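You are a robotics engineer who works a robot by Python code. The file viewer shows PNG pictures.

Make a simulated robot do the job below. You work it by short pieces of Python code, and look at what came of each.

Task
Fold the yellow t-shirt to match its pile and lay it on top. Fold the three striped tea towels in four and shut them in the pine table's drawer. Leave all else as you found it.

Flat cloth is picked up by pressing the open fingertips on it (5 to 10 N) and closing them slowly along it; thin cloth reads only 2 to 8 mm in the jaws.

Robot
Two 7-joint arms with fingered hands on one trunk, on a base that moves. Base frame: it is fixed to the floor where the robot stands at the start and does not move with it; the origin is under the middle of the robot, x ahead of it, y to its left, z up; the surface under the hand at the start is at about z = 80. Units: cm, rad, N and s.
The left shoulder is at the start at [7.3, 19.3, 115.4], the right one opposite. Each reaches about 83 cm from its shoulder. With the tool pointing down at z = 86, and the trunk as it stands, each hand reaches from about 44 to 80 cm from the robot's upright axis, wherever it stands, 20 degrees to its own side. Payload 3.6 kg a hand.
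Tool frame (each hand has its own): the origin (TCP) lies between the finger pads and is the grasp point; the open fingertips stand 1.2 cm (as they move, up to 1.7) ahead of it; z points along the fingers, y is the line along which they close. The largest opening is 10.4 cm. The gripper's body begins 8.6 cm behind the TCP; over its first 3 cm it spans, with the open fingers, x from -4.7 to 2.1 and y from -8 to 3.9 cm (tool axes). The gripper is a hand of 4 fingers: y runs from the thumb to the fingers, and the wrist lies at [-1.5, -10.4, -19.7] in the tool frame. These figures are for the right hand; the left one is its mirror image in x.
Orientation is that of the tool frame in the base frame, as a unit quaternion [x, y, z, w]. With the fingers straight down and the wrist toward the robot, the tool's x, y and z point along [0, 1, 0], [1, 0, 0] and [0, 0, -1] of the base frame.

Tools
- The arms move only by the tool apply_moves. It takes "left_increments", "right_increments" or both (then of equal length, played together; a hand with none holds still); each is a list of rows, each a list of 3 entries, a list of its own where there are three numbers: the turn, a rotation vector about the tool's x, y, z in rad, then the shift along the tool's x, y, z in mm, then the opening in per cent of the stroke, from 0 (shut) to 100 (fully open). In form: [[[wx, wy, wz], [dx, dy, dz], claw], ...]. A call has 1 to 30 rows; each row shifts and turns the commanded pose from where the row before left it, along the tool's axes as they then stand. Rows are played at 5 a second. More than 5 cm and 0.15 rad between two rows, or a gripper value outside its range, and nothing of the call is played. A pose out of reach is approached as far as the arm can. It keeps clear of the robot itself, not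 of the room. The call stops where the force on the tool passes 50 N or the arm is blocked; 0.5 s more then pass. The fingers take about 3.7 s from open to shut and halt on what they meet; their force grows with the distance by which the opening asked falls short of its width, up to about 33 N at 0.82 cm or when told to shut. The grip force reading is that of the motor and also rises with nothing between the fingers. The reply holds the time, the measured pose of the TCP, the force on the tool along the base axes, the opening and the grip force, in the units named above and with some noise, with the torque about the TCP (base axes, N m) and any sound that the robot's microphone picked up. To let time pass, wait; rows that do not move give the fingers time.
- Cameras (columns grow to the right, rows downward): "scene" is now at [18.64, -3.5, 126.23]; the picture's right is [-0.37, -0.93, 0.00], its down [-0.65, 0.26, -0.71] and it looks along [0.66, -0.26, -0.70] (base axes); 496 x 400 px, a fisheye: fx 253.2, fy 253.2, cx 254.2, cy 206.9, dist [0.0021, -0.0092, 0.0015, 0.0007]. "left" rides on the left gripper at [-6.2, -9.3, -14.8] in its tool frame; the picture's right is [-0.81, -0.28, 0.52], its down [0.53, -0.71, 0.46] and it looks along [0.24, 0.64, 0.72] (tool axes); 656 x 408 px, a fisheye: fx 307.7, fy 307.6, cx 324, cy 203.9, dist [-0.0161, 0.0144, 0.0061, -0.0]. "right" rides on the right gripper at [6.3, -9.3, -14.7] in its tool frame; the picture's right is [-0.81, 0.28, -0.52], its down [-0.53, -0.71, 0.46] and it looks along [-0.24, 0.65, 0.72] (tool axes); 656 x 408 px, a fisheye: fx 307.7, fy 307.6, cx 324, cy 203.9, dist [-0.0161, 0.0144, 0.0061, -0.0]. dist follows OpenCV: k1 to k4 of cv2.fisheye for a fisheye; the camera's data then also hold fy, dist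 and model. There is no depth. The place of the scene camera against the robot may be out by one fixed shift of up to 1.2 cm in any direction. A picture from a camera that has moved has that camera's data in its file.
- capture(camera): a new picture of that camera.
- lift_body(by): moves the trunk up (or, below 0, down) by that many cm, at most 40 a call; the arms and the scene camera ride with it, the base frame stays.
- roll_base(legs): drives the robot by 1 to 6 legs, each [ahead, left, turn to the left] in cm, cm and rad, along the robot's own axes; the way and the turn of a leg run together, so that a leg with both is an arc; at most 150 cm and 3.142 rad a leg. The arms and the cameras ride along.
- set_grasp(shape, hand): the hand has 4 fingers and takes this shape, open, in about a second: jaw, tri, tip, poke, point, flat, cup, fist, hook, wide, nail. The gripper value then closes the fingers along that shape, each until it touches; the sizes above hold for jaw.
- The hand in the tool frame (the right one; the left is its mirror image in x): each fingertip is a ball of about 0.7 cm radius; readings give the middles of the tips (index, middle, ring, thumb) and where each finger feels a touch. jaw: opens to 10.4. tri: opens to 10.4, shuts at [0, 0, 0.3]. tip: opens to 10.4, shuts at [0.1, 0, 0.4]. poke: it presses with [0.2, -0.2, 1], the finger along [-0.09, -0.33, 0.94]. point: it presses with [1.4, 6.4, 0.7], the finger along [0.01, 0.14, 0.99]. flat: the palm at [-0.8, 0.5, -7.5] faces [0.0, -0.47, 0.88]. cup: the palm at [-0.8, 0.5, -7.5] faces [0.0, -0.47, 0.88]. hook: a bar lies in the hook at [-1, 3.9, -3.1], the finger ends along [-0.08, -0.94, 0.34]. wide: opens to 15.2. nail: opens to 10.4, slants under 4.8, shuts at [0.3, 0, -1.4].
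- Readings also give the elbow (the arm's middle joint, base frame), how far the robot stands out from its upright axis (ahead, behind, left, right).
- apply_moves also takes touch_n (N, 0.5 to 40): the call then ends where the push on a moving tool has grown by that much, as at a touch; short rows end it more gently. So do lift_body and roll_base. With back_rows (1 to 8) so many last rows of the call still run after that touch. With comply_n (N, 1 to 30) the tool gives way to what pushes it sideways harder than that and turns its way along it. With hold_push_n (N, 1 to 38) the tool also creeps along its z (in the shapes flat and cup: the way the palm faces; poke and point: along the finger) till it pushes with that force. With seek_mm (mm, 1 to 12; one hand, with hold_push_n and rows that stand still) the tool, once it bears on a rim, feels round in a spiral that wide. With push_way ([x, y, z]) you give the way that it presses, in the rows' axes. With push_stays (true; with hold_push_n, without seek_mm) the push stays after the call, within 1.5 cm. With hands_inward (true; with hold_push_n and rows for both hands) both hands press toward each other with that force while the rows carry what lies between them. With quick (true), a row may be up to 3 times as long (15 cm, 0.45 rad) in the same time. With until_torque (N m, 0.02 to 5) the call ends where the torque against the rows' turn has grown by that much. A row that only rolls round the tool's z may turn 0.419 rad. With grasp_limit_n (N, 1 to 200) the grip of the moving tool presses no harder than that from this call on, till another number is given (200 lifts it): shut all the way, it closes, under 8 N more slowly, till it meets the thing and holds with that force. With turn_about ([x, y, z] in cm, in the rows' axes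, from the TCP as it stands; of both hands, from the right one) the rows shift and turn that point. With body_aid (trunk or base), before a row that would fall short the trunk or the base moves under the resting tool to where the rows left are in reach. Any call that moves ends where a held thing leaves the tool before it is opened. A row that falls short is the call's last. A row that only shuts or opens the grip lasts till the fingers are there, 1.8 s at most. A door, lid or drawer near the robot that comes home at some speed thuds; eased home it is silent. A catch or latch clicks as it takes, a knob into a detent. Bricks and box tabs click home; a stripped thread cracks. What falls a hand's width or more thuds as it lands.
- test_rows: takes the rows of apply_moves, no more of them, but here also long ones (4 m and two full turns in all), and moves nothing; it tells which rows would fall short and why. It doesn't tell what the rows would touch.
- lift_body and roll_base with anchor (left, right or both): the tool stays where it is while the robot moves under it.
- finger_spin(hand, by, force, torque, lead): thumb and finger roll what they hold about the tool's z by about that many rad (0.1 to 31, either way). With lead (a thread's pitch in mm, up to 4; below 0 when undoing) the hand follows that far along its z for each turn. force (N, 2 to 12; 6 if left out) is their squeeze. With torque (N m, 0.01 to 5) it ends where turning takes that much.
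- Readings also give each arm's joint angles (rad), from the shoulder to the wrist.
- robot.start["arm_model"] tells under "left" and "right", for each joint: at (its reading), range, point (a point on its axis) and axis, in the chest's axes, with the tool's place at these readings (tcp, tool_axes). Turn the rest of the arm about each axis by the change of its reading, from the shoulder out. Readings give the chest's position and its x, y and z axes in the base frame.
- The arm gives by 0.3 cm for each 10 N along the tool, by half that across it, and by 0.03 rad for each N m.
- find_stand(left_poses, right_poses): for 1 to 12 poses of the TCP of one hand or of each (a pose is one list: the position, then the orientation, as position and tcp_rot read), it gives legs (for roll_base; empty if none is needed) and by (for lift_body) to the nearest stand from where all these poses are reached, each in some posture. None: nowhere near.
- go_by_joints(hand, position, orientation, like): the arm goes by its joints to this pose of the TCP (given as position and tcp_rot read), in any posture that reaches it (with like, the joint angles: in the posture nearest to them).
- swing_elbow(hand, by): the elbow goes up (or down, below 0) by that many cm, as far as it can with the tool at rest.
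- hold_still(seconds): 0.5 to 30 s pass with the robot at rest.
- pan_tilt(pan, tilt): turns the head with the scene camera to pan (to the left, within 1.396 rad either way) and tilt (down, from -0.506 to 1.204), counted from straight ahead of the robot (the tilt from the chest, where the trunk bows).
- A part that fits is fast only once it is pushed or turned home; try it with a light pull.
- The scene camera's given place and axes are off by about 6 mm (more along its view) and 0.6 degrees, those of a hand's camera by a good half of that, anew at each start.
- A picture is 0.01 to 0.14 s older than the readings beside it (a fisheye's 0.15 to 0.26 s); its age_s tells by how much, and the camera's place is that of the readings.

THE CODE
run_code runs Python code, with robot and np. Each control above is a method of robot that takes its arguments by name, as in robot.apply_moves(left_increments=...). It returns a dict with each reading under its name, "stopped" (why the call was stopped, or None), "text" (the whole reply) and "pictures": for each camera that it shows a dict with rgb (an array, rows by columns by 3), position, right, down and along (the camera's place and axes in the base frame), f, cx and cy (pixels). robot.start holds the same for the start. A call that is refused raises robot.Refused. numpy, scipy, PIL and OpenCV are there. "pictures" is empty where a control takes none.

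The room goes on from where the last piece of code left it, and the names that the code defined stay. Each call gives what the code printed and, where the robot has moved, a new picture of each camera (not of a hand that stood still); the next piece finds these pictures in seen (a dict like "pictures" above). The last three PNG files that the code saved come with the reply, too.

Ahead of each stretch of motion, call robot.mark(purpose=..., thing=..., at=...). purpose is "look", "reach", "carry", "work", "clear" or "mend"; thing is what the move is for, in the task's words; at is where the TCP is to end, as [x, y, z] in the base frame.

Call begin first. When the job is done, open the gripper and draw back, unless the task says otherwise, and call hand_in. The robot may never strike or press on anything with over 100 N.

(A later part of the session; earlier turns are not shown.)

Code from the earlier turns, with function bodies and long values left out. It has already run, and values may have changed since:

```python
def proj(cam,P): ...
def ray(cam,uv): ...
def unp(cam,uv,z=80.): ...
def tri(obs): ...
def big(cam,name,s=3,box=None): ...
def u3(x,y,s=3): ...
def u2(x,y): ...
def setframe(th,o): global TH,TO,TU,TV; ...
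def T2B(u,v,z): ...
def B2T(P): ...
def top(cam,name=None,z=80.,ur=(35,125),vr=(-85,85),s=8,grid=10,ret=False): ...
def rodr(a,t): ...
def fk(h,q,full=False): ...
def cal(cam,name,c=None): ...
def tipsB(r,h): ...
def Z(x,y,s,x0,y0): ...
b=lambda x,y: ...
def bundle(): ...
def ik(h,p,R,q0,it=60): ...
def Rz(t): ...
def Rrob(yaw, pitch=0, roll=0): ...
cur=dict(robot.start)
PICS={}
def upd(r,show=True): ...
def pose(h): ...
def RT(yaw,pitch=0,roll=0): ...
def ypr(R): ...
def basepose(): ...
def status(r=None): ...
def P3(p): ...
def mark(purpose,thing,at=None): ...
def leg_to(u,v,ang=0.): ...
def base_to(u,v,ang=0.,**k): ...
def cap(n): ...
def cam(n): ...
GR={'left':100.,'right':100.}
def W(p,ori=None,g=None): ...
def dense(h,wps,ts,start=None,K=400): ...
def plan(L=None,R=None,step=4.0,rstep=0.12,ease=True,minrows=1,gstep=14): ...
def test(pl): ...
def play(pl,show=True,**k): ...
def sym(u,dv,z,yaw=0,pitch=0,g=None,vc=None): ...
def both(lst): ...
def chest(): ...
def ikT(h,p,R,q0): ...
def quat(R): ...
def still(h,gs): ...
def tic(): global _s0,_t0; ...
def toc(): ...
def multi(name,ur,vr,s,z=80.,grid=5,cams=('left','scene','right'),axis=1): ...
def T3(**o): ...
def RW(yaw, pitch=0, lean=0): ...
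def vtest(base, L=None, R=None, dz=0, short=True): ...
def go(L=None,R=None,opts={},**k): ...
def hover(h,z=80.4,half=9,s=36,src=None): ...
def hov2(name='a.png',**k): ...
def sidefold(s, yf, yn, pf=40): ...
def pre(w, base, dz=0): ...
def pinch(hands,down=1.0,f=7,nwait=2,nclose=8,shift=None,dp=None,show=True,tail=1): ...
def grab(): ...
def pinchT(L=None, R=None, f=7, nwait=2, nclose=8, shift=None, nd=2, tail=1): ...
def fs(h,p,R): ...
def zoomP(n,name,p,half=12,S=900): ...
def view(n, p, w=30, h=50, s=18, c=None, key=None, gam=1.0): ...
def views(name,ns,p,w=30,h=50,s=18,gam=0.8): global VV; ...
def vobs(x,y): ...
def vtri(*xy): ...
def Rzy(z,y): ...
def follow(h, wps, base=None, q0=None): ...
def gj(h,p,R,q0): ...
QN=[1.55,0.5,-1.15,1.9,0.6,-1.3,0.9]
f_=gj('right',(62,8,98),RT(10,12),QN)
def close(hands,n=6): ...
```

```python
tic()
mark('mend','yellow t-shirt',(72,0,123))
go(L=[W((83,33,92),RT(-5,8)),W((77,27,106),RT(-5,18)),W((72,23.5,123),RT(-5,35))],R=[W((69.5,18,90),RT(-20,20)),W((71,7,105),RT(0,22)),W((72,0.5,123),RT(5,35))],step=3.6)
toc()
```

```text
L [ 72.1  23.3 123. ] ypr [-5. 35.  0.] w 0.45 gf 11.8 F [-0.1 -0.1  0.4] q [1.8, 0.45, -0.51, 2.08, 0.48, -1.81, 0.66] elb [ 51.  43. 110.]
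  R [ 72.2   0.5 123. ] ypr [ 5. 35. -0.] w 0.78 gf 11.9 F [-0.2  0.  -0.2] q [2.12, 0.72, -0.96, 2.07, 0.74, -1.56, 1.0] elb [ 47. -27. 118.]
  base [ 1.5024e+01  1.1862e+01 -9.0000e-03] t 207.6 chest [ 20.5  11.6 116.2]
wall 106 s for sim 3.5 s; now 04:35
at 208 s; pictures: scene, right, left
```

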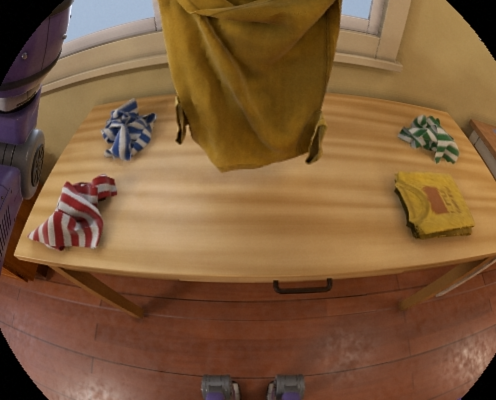

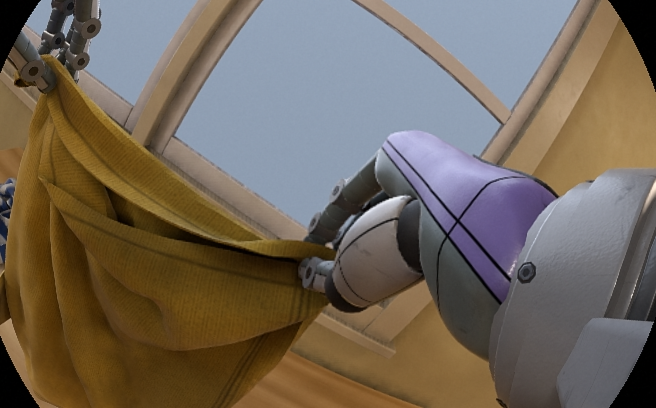

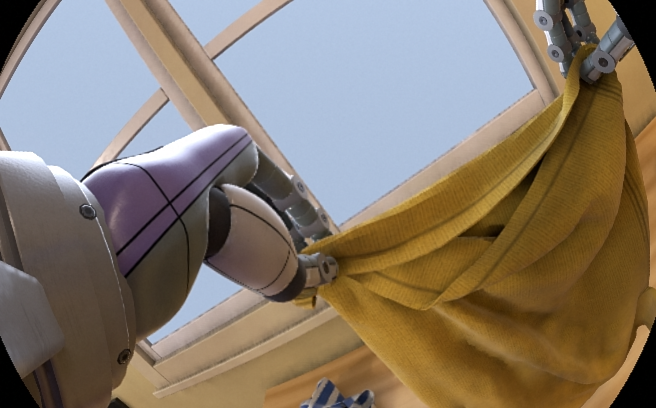

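```python
grab(); views('a.png',['left','right'],(72,12,116),w=34,h=24,s=22,gam=0.7); views('b.png',['scene'],(72,12,98),w=46,h=40,s=24,gam=0.7)
```

```text
at 208 s; pictures: a.png, b.png
```

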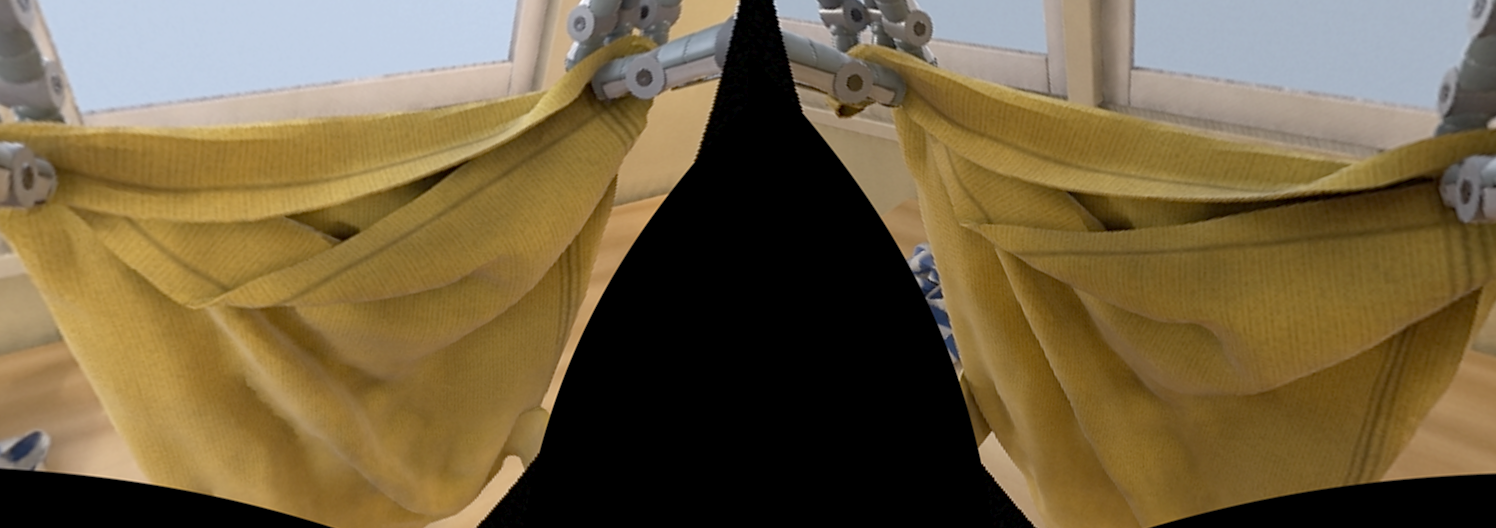

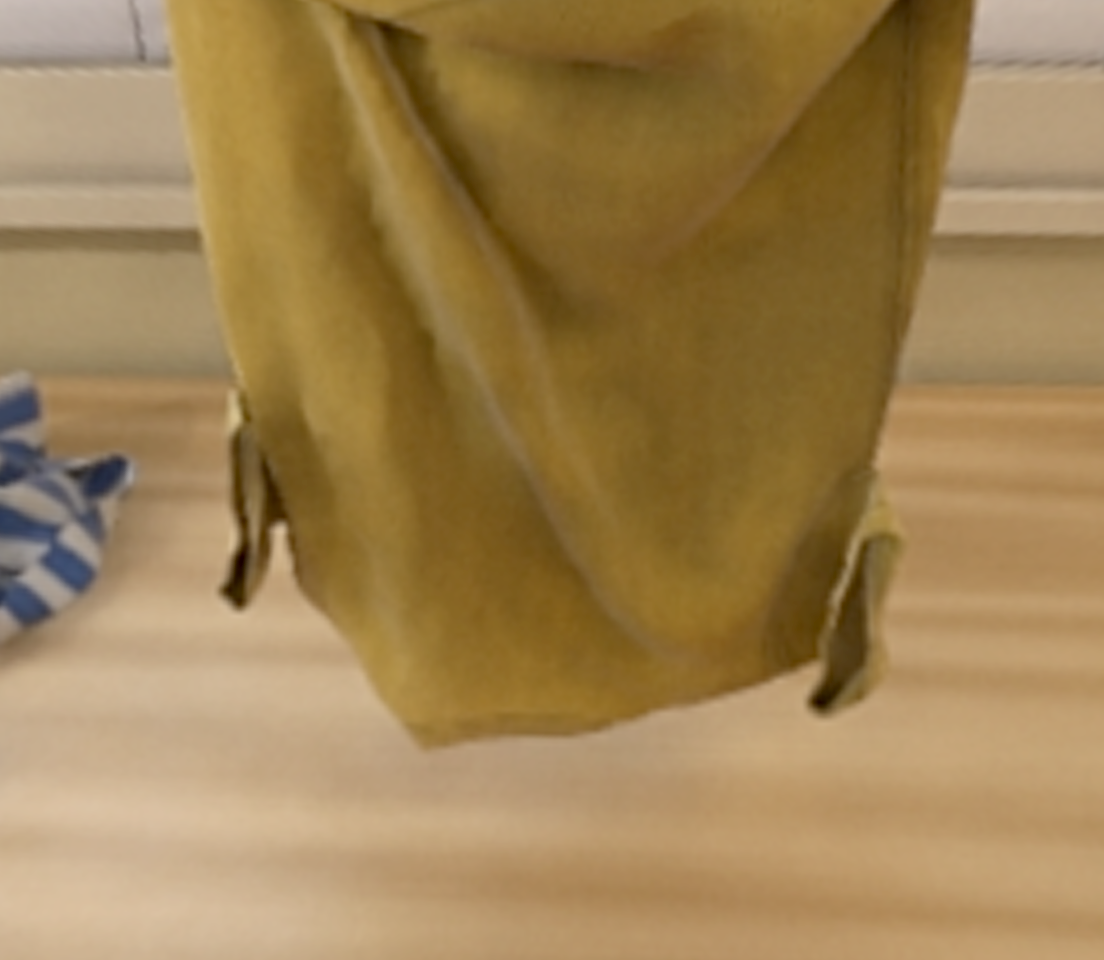

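```python
tic()
mark('mend','yellow t-shirt',(62,-2,123))
go(L=[W((66,25,123),RT(-3,30))],R=[W((66,-1.8,123),RT(3,30))],step=1.2)
toc()
```

```text
L [ 66.   25.  122.9] ypr [-3. 30.  0.] w 0.43 gf 11.7 F [ 0.  -2.9  0.2] q [1.91, 0.58, -0.55, 2.23, 0.73, -1.98, 0.84] elb [ 49.  47. 113.]
  R [ 66.   -1.7 122.9] ypr [ 3. 30.  0.] w 0.76 gf 12.2 F [-0.5  2.8 -0.2] q [2.16, 0.79, -0.88, 2.22, 0.91, -1.74, 1.07] elb [ 45. -28. 119.]
  base [ 1.5030e+01  1.1875e+01 -9.0000e-03] t 210.3 chest [ 20.4  11.6 116.2]
wall 56 s for sim 2.7 s; now 04:36
at 210 s; pictures: scene, right, left
```

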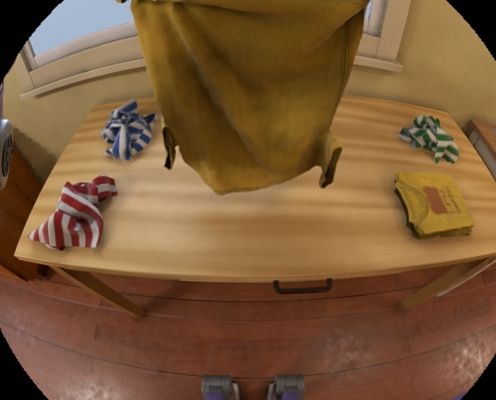

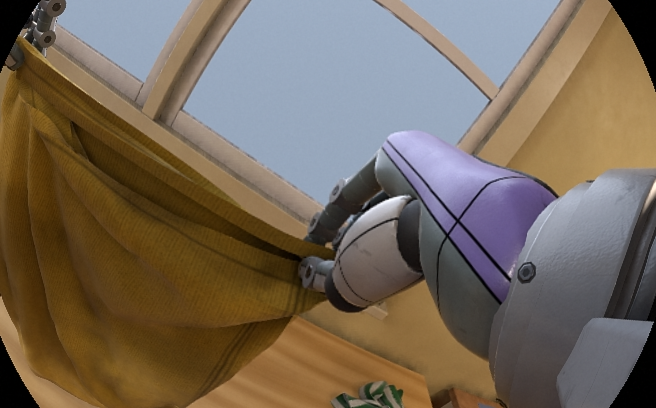

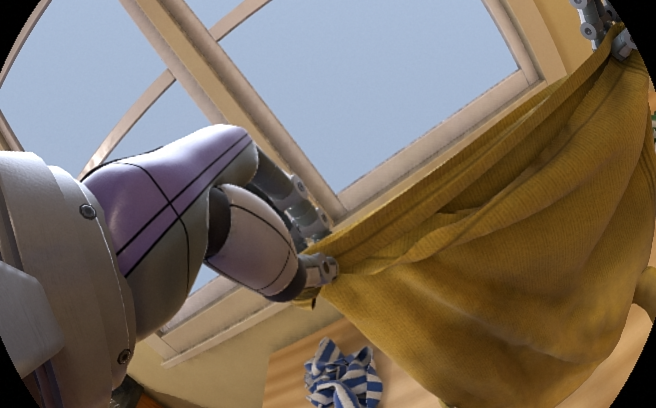

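```python
tic()
vc=11.5
mark('mend','yellow t-shirt',(94.5,vc+13,83))
go(**both([sym(62,13,125,2,24,vc=vc),sym(59,13,124.5,2,22,vc=vc)]),step=1.3)
go(**both([sym(62,13,119.5,2,20,vc=vc),sym(74,13,108,2,15,vc=vc),sym(87,13,94.5,2,18,vc=vc),sym(95,13,83,2,25,vc=vc)]),step=3.0)
toc()
```

```text
NOT PLAYED: left hand would fall short: row 7 (row 7: the arm would meet the robot's body; short by 0.6 cm and 0.0 rad; the last pose is in reach with the trunk moved by 5.0 cm; with body_aid the robot looks for a place from which the rows are in reach)
Traceback (most recent call last):
  File "code101", line 5, in <module>
    go(**both([sym(62,13,125,2,24,vc=vc),sym(59,13,124.5,2,22,vc=vc)]),step=1.3)
    ~~^^^^^^^^^^^^^^^^^^^^^^^^^^^^^^^^^^^^^^^^^^^^^^^^^^^^^^^^^^^^^^^^^^^^^^^^^^
  File "code32", line 5, in go
    print('NOT PLAYED:',' || '.join(x[:300] for x in r['text'].split('\n') if 'fingertips' not in x)); raise RuntimeError('short')
                                                                                                       ^^^^^^^^^^^^^^^^^^^^^^^^^^^
RuntimeError: short
at 211 s; pictures: scene
```

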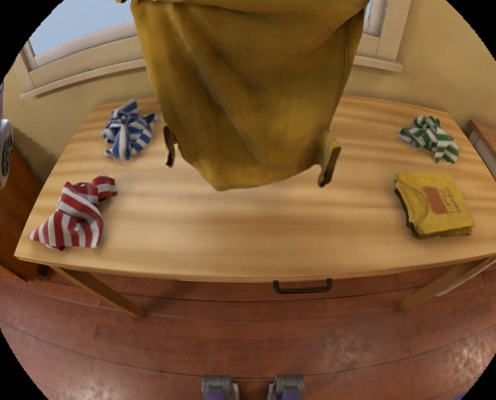

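```python
tic()
go(**both([sym(62.5,13,124,2,24,vc=vc),sym(60,13,123.5,2,22,vc=vc)]),step=1.3)
go(**both([sym(62.5,13,119,2,20,vc=vc),sym(74,13,108,2,15,vc=vc),sym(87,13,94.5,2,18,vc=vc),sym(95.3,13,83,2,25,vc=vc)]),step=3.0)
toc()
```

```text
L [ 60.   24.5 123.6] ypr [-2. 22.  1.] w 0.42 gf 12.3 F [ 0.2 -2.2 -0.2] q [2.26, 0.74, -0.82, 2.26, 1.15, -1.99, 1.17] elb [ 46.  50. 122.]
  R [ 60.1  -1.5 123.5] ypr [ 2. 22. -1.] w 0.76 gf 12.2 F [-0.6  1.7 -0.2] q [2.45, 0.84, -1.05, 2.26, 1.24, -1.81, 1.23] elb [ 43. -29. 125.]
  base [ 1.5033e+01  1.1865e+01 -9.0000e-03] t 213.9 chest [ 20.4  11.6 116.3]
  L [95.  24.5 82.8] ypr [-2. 25.  1.] w 0.42 gf 12.4 F [-0.4 -1.5  0.3] q [1.67, 0.25, -1.32, 0.7, 0.32, -0.48, 1.01] elb [ 51.  36. 104.]
  R [95.  -1.4 82.8] ypr [ 2. 25. -1.] w 0.76 gf 11.9 F [-0.4  1.3  0.1] q [1.7, 0.24, -1.41, 0.68, 0.36, -0.46, 1.06] elb [ 51. -12. 104.]
  base [ 1.5020e+01  1.1871e+01 -9.0000e-03] t 218.9 chest [ 20.4  11.6 116.2]
wall 223 s for sim 8.6 s; now 04:41
at 219 s; pictures: scene, right, left
```

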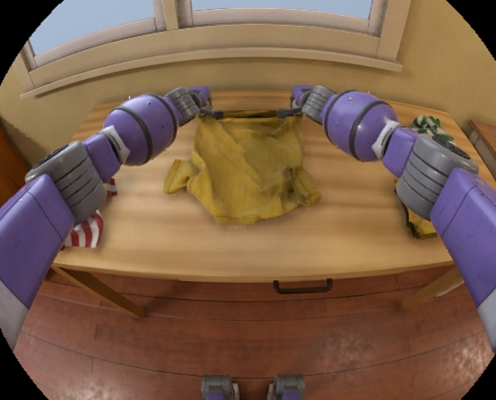

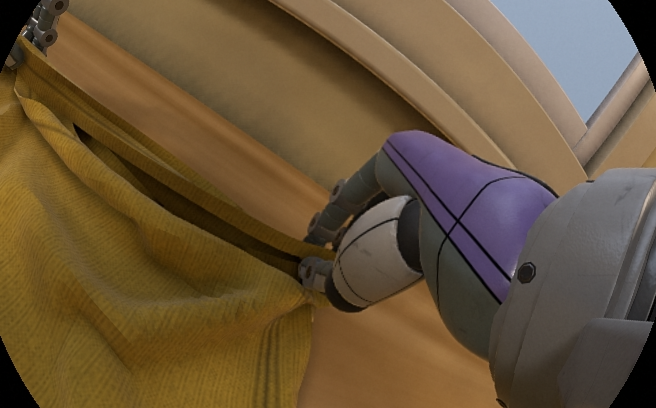

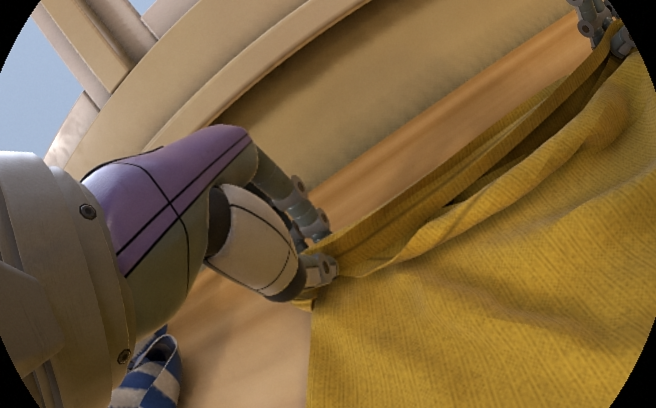

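```python
grab()
top(cam('scene'),'a.png',z=80.6,ur=(50,106),vr=(-18,40),s=18,grid=5)
big(PICS['scene'],'b.png',8,(155,100,335,235))
```

```text
at 219 s; pictures: a.png, b.png
```

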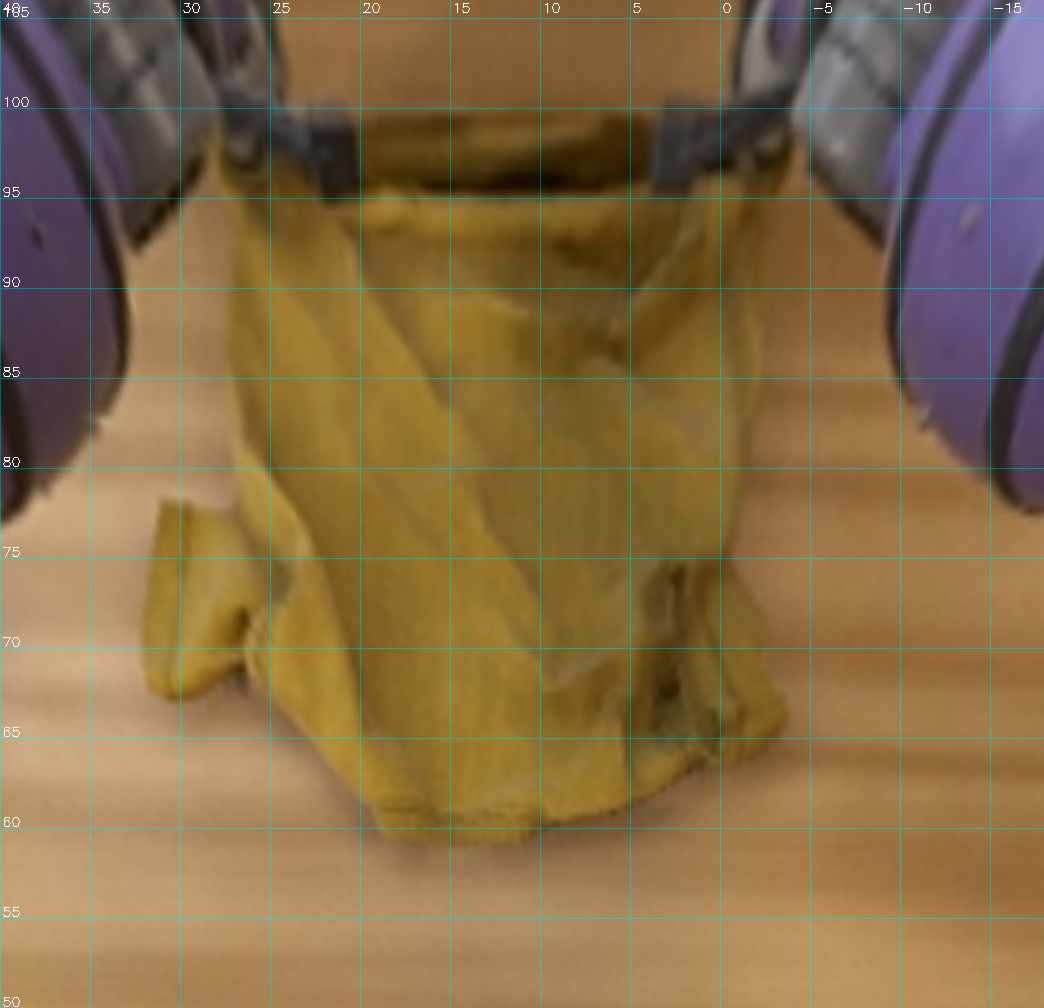

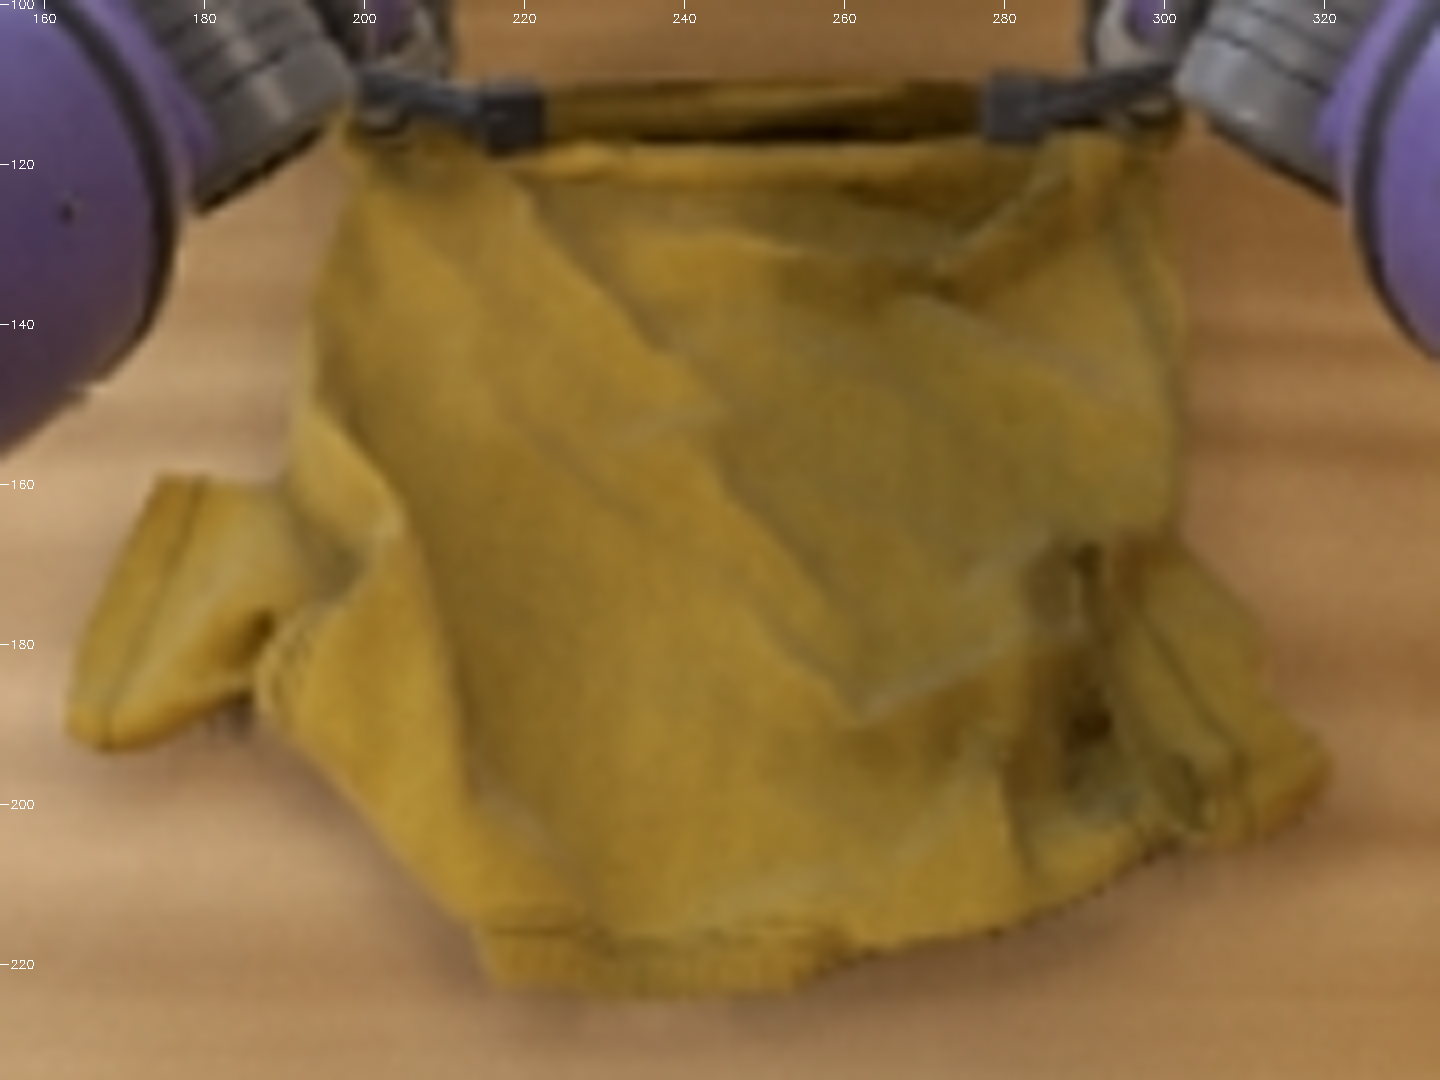

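```python
tic()
mark('clear','yellow t-shirt',(84,vc+17,94))
go(L=[W((95.5,24.6,82.3),None,25),W((95.8,25,84),None,45),W((93,26,89),RT(-10,15),45),W((84,29,95),RT(-20,0),45)],
   R=[W((95.8,-1.5,82.3),None,25),W((96.0,-2,84),None,45),W((93,-3,89),RT(10,15),45),W((84,-6,95),RT(20,0),45)],gstep=8)
toc()
```

```text
L [84.1 29.1 95. ] ypr [-20.  -0.   0.] w 4.54 gf 0.1 F [-0.3 -0.1  0. ] q [1.98, 0.64, -1.39, 1.22, 1.29, -1.02, 0.26] elb [ 49.  47. 113.]
  R [84.  -6.  94.9] ypr [20.  0. -0.] w 4.61 gf 0.0 F [-0.1 -0.4  0.1] q [2.0, 0.64, -1.44, 1.21, 1.32, -1.0, 0.26] elb [ 49. -24. 113.]
  base [ 1.5033e+01  1.1865e+01 -9.0000e-03] t 221.9 chest [ 20.5  11.6 116.2]
wall 79 s for sim 3.0 s; now 04:43
at 222 s; pictures: scene, right, left
```

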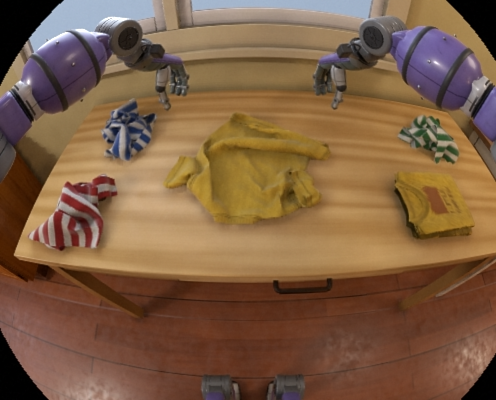

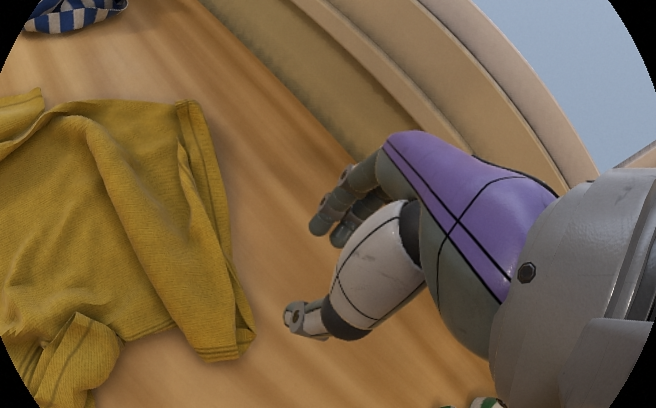

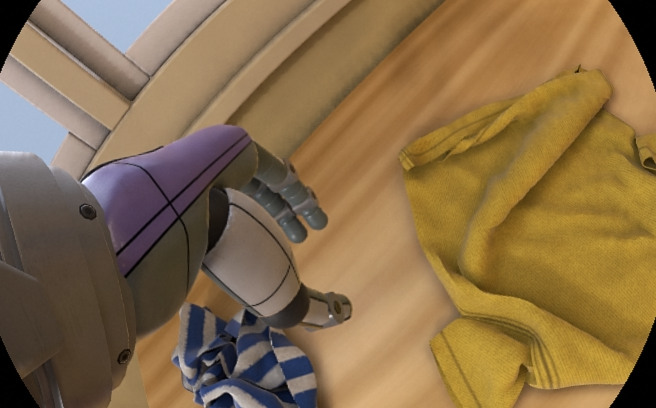

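```python
grab(); multi('a.png',(54,106),(-10,38),10.5,z=81,grid=5); views('b.png',['left','right'],(93,12,81),w=38,h=22,s=20)
```

```text
at 222 s; pictures: a.png, b.png
```

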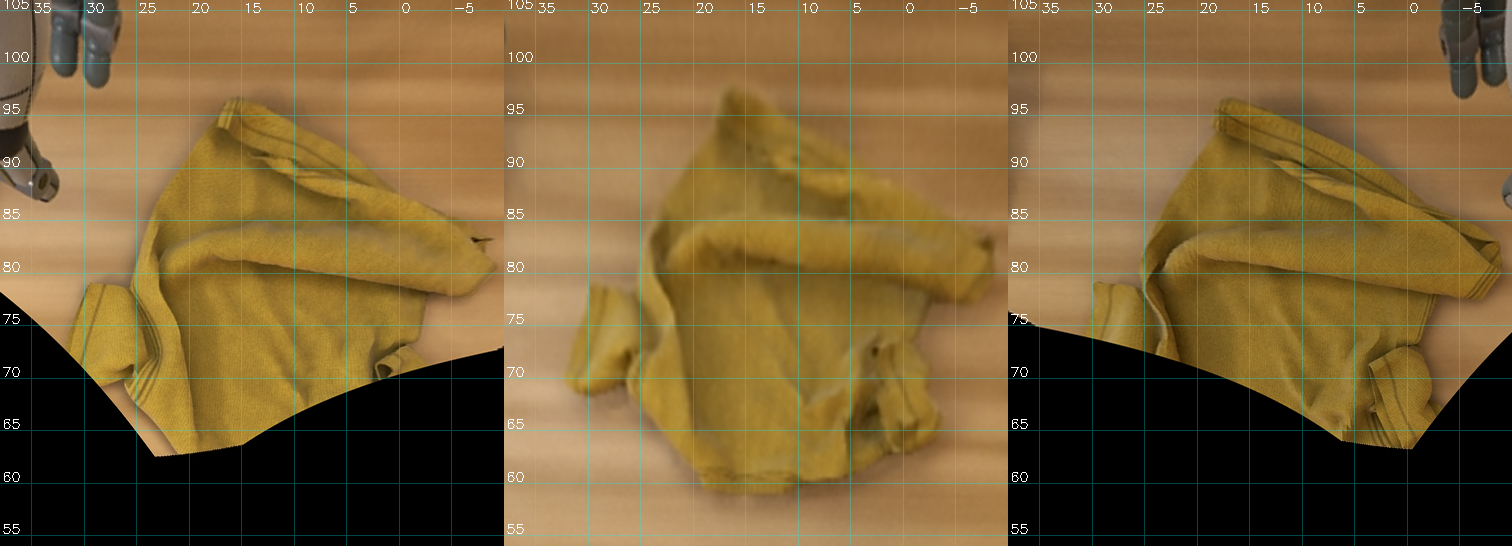

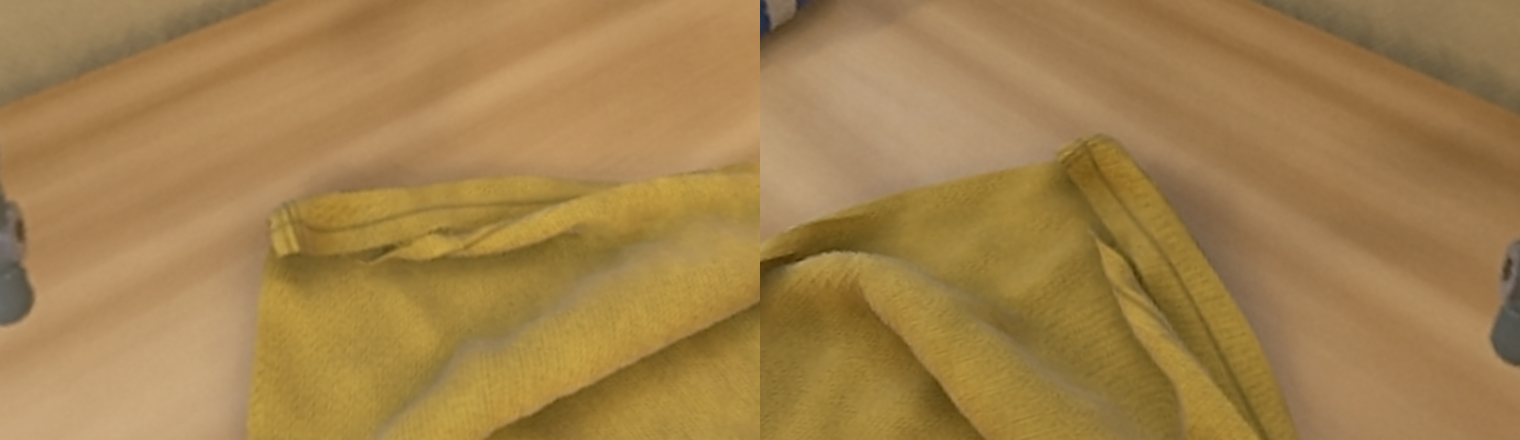

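```python
tic()
mark('mend','yellow t-shirt',(81.5,-6.4,85))
B=(19,8,-0.12)
base_to(*B)
go(L=[W((93.3,15.6,85.5),RT(-25,3),40)],R=[W((81.4,-6.4,85.5),RT(-22,3),36)])
toc()
```

```text
L [89.5 17.7 95. ] ypr [-26.  -0.   0.] w 4.54 gf 0.0 F [-0.1 -0.1 -0.1] q [1.98, 0.64, -1.39, 1.22, 1.29, -1.02, 0.26] elb [ 57.  39. 113.]
  R [ 85.7 -17.1  94.9] ypr [14.  0. -0.] w 4.61 gf 0.0 F [-0.2 -0.5 -0.1] q [2.0, 0.63, -1.44, 1.21, 1.32, -1.0, 0.26] elb [ 49. -31. 113.]
  base [19.025  7.426 -0.111] t 223.3 chest [ 24.4   7.3 116.2]
  L [93.2 15.6 85.5] ypr [-25.   3.   0.] w 4.17 gf 0.0 F [-0.1 -0.   0.2] q [1.81, 0.46, -1.38, 0.92, 1.23, -0.79, 0.16] elb [ 58.  34. 108.]
  R [81.4 -6.3 85.6] ypr [-22.   3.  -0.] w 3.6 gf 0.1 F [-0.4 -0.5  0.3] q [1.85, 0.42, -1.58, 1.48, 0.66, -1.34, 1.48] elb [ 52. -25. 108.]
  base [19.041  7.411 -0.111] t 225.2 chest [ 24.3   7.3 116.2]
wall 17 s for sim 3.3 s; now 04:44
at 225 s; pictures: scene, right, left
```

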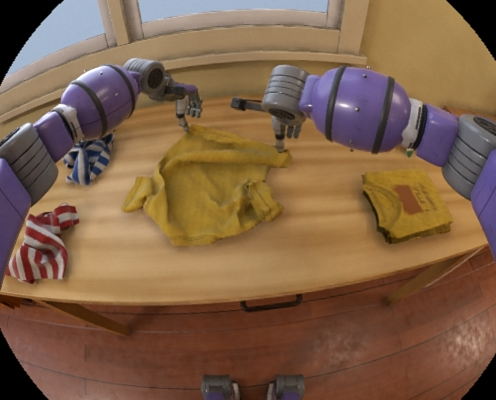

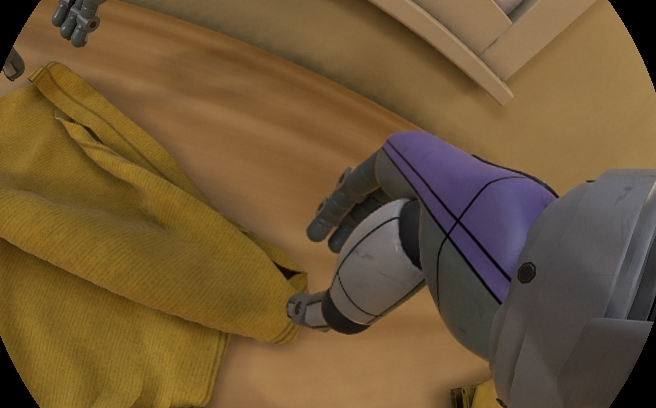

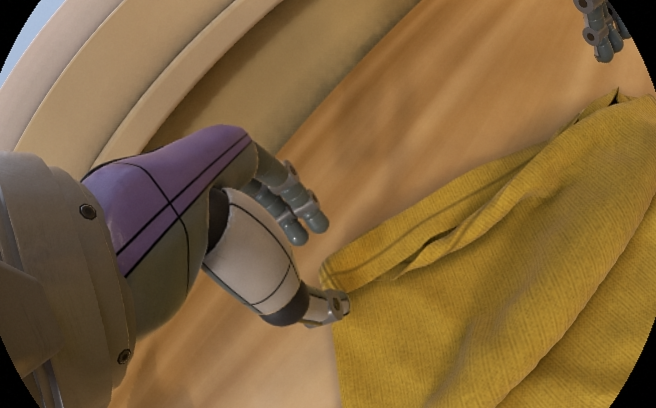

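```python
grab(); hov2(z=81.3)
```

```text
at 225 s; pictures: a.png
```

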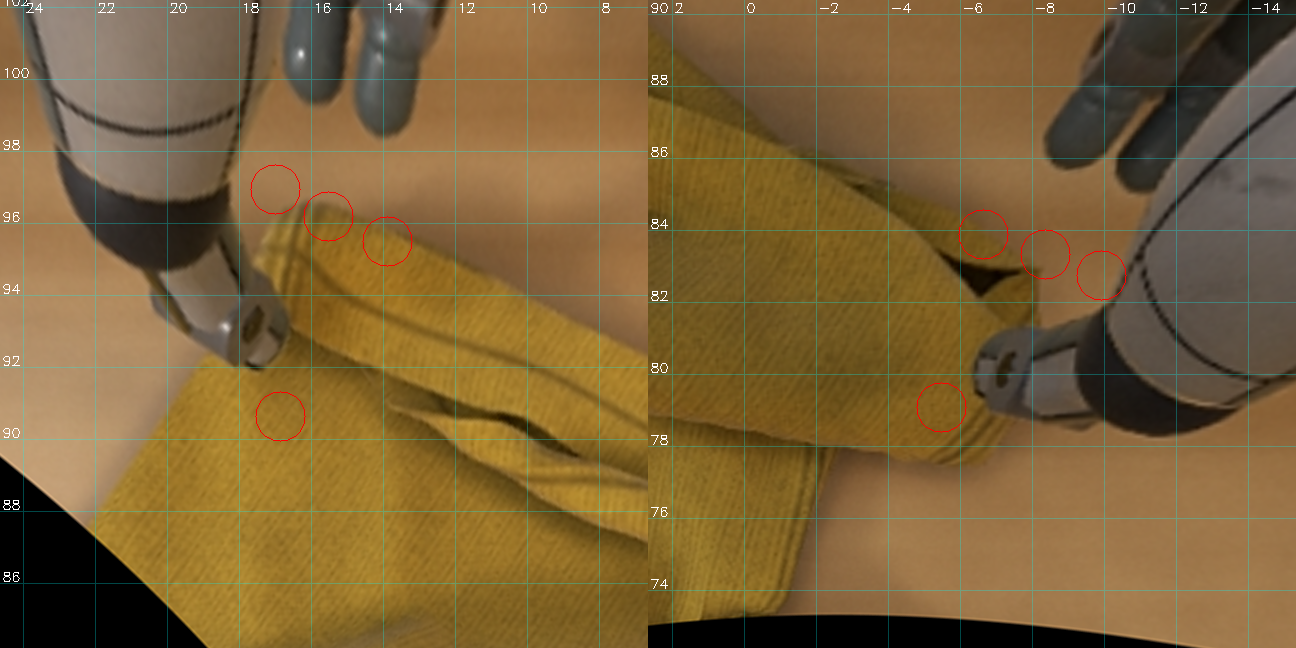

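```python
tic()
mark('mend','yellow t-shirt',(95.5,14.6,81.6))
go(L=[W((94.4,15.0,83.3),RT(-25,0),52),W((94.4,15.0,81.55),RT(-25,-2),52)],R=[W((81.7,-6.9,84),RT(-24,3),34),W((81.7,-7.0,82.6),RT(-24,3),34)],step=1.6)
n=8
pl={'left_increments':[[[0,0,0],[0,15/n,0],round(52*(1-(i+1)/n),1)] for i in range(n)]}
play(pl,show=False); print(cur['left_fingertips'])
pinchT(R=((81.7,-7.0,81.7),None),nd=1,nwait=2,nclose=7)
toc()
```

```text
L [94.4 15.  81.5] ypr [-25.  -2.  -0.] w 5.28 gf 0.0 F [-0.1  0.1 -0.2] q [1.8, 0.21, -1.31, 0.43, 1.37, -0.8, -0.17] elb [ 59.  27. 107.]
  R [81.7 -7.  82.6] ypr [-24.   3.   0.] w 3.5 gf 0.0 F [-0.1 -0.5  0.2] q [1.8, 0.4, -1.58, 1.42, 0.63, -1.3, 1.49] elb [ 51. -25. 107.]
  base [19.041  7.411 -0.111] t 226.4 chest [ 24.3   7.3 116.2]
[[-0.6, 2.11, 0.43], [1.04, 2.2, 0.32], [2.82, 2.06, 0.13], [0.03, -2.48, 0.23]]
  L [94.8 14.8 81.6] ypr [-25.  -2.  -0.] w 1.48 gf 0.7 F [-0.   0.1  0.1] q [1.82, 0.12, -1.26, 0.24, 1.42, -0.79, -0.3] elb [ 59.  24. 108.]
  R [81.7 -7.  81.2] ypr [-24.   3.   0.] w 1.12 gf 12.3 F [-1.6  0.4  7.5] q [1.77, 0.39, -1.58, 1.39, 0.6, -1.27, 1.5] elb [ 51. -24. 106.]
  base [19.041  7.411 -0.111] t 231.4 chest [ 24.3   7.4 116.2]
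right_increments [[0.55, 1.04, 0.35], [-1.03, 1.15, 0.27], [-2.83, 0.76, 0.05], [0.13, -0.62, -0.01]]
wall 147 s for sim 6.2 s; now 04:47
at 231 s; pictures: scene, right, left
```

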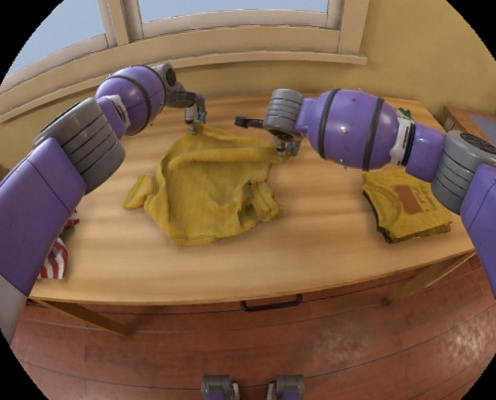

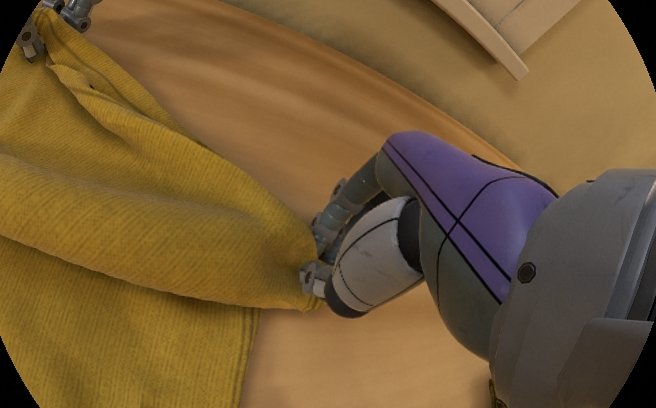

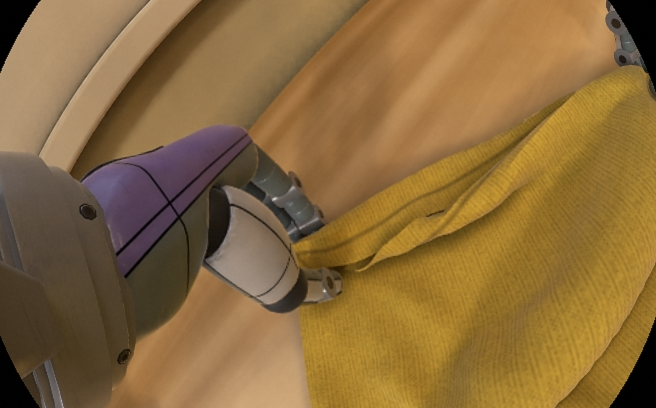

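```python
tic()
status()
print(GR)
toc()
```

```text
L [94.8 14.8 81.6] ypr [-25.  -2.  -0.] w 1.48 gf 0.7 F [-0.   0.1  0.1] q [1.82, 0.12, -1.26, 0.24, 1.42, -0.79, -0.3] elb [ 59.  24. 108.]
  R [81.7 -7.  81.2] ypr [-24.   3.   0.] w 1.12 gf 12.3 F [-1.6  0.4  7.5] q [1.77, 0.39, -1.58, 1.39, 0.6, -1.27, 1.5] elb [ 51. -24. 106.]
  base [19.041  7.411 -0.111] t 231.4 chest [ 24.3   7.4 116.2]
{'left': 0.0, 'right': 0}
wall 0 s for sim 0.0 s; now 04:52
at 231 s; pictures: none, as the robot has not moved
```

```python
tic()
for n in ['scene','left','right']:
    c=cap(n)
big(PICS['scene'],'a.png',2)
big(PICS['left'],'b.png',2)
multi('c.png',(45,110),(-25,45),9)
toc()
```

```text
wall 3 s for sim 0.0 s; now 04:52
at 231 s; pictures: a.png, b.png, c.png
```

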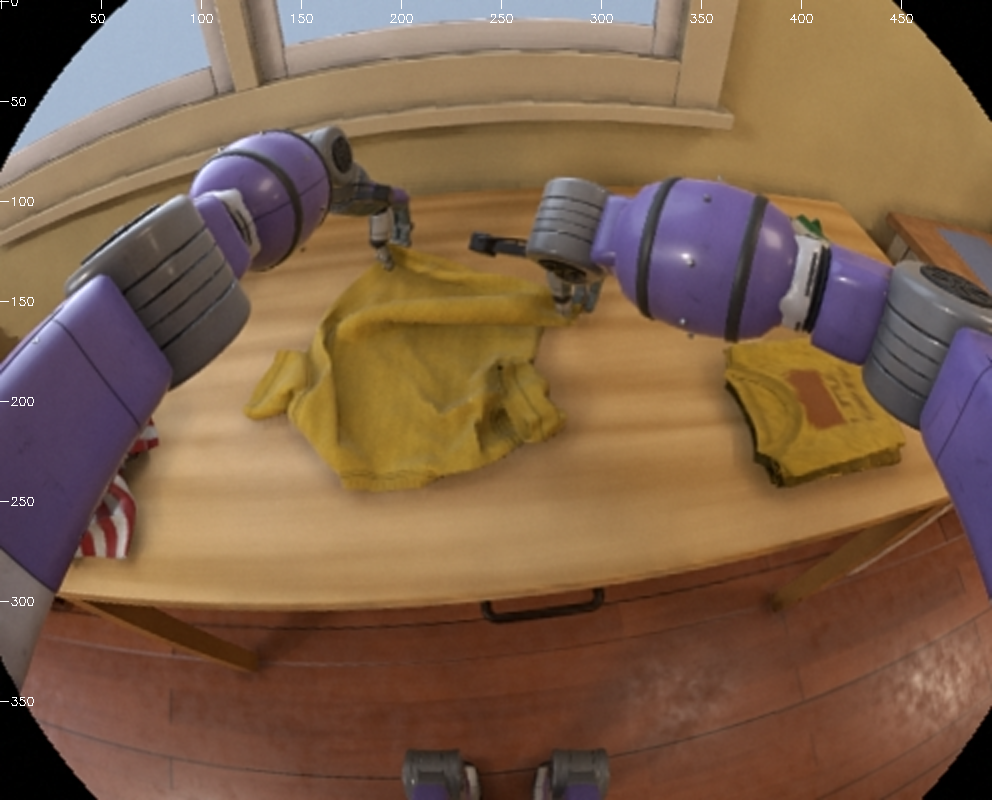

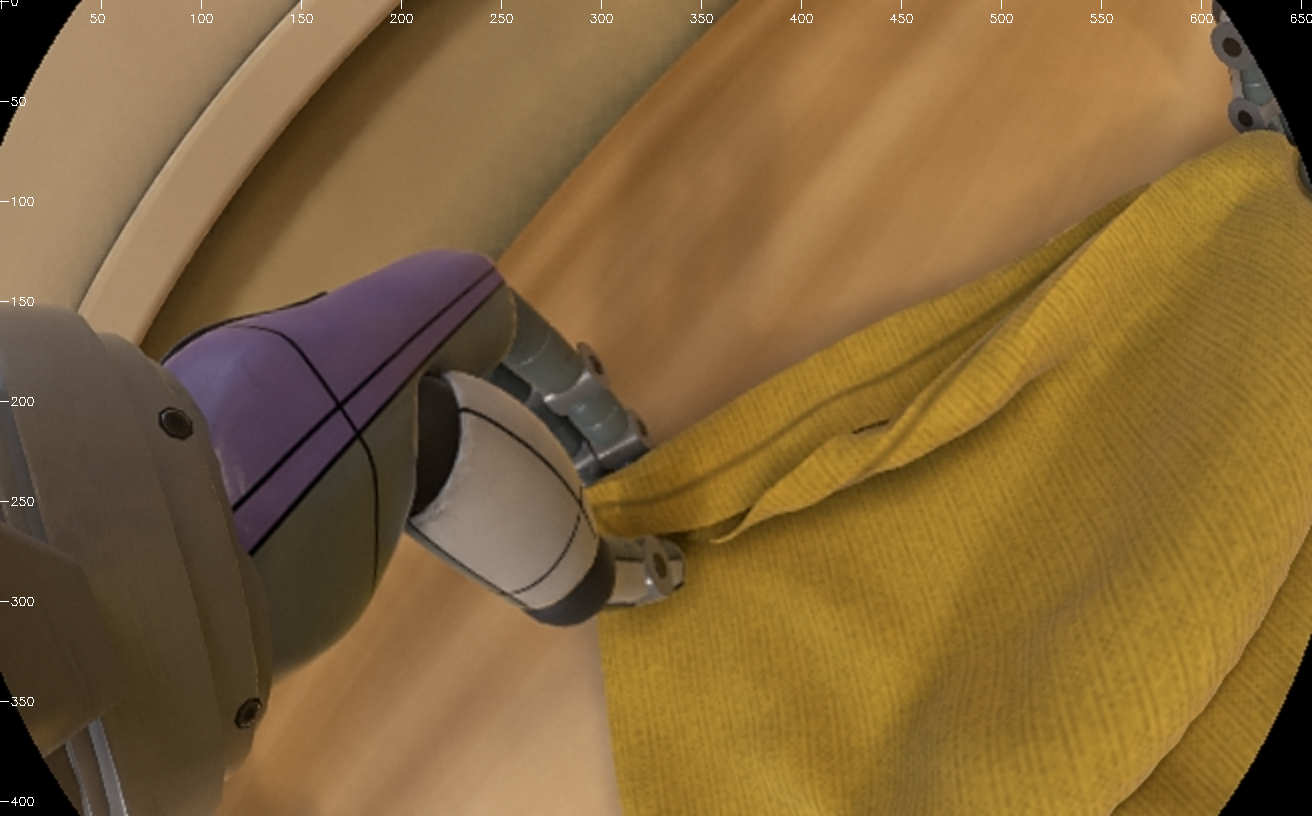

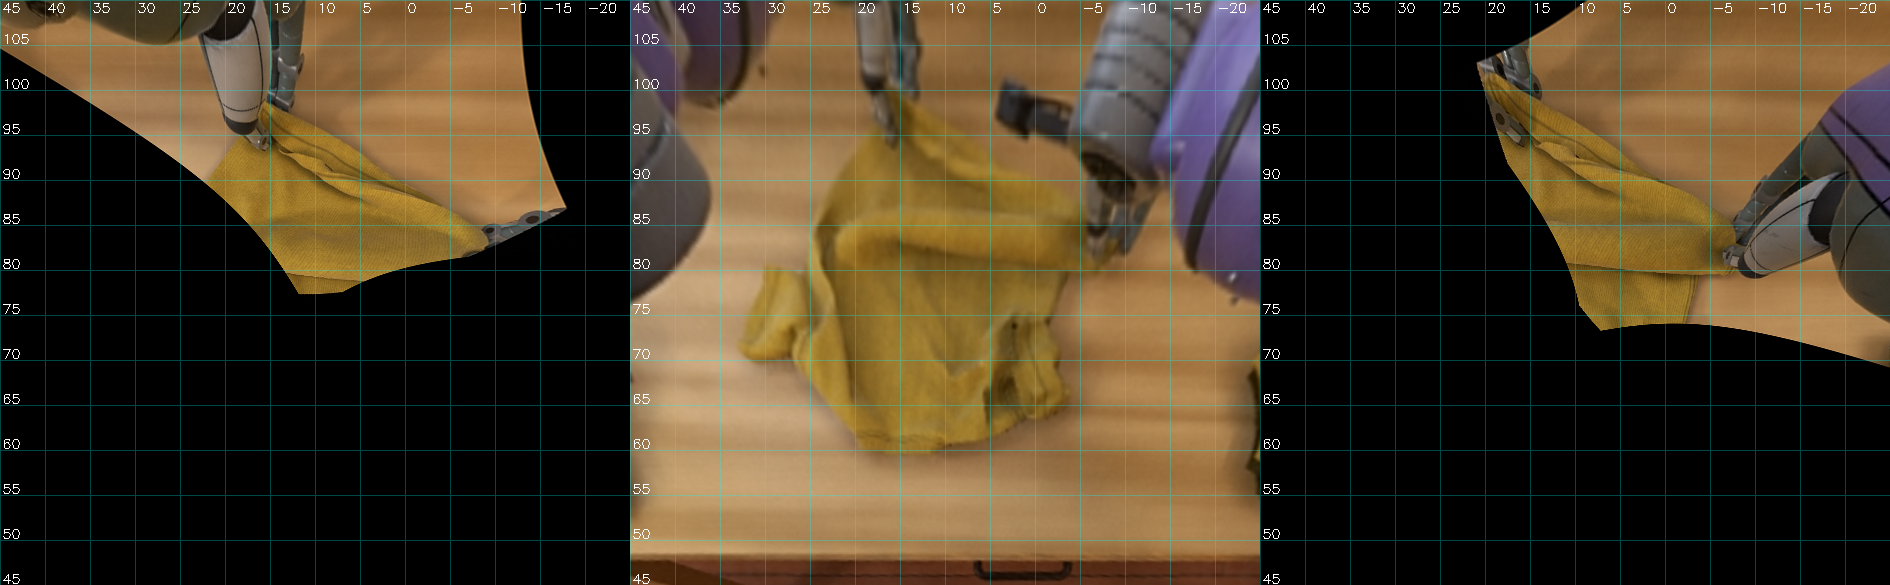

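```python
tic()
mark('mend','yellow t-shirt',(94.8,14.8,81.3))
r=play(still('left',[0,0,0,0]),hold_push_n=4)
print(cur['left_fingertips'])
toc()
```

```text
L [94.7 14.7 81.1] ypr [-25.  -2.   0.] w 0.83 gf 12.3 F [-0.  -0.8  3.8] q [1.82, 0.1, -1.25, 0.21, 1.42, -0.78, -0.32] elb [ 59.  23. 108.]
  R [81.7 -7.  81.2] ypr [-24.   3.   0.] w 0.83 gf 12.1 F [-1.3  0.5  7.7] q [1.77, 0.39, -1.58, 1.39, 0.6, -1.27, 1.5] elb [ 51. -24. 106.]
  base [19.041  7.411 -0.111] t 233.4 chest [ 24.2   7.3 116.2]
[[-0.57, 0.76, 0.3], [1.16, 0.9, 0.32], [2.66, 0.55, 0.08], [-0.15, -0.84, 0.16]]
wall 55 s for sim 2.0 s; now 04:53
at 233 s; pictures: scene, left
```

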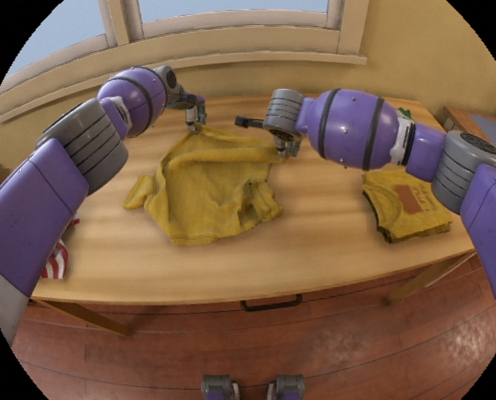

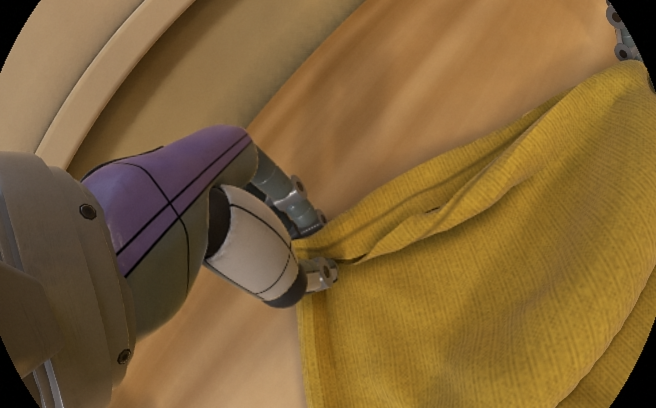

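```python
grab(); tic()
VC=10.
B=(16.,10.,0.)
l,r_=sym(62.5,13.5,126.5,0,22,0)
Lw=[W((92,16,87),(-23,2,0),0),W((83,17,102),(-14,10,0),0),pre(l,B)]
Rw=[W((81,-7.8,87),(-22,4,0),0),W((77,-9,102),(-14,11,0),0),pre(r_,B)]
print(Lw[-1][0],Rw[-1][0])
mark('mend','yellow t-shirt',(Lw[-1][0]+Rw[-1][0])/2)
r=go(L=Lw,R=Rw,step=3.5)
toc()
```

```text
[ 66.75066843  15.67670572 126.5       ] [ 63.75981898 -11.15713149 126.5       ]
  L [ 67.   15.7 126.4] ypr [-6. 22. -0.] w 0.64 gf 12.1 F [-0.2 -0.3 -0.1] q [2.56, 0.8, -1.13, 2.12, 1.26, -1.78, 1.2] elb [ 51.  45. 127.]
  R [ 64.  -11.1 126.1] ypr [-6. 22. -0.] w 0.74 gf 12.1 F [-0.5  0.2 -0.1] q [2.51, 0.82, -1.08, 2.13, 1.25, -1.8, 1.17] elb [ 42. -35. 126.]
  base [19.041  7.411 -0.111] t 237.3 chest [ 24.4   7.3 116.2]
wall 101 s for sim 3.9 s; now 04:56
at 237 s; pictures: scene, right, left
```

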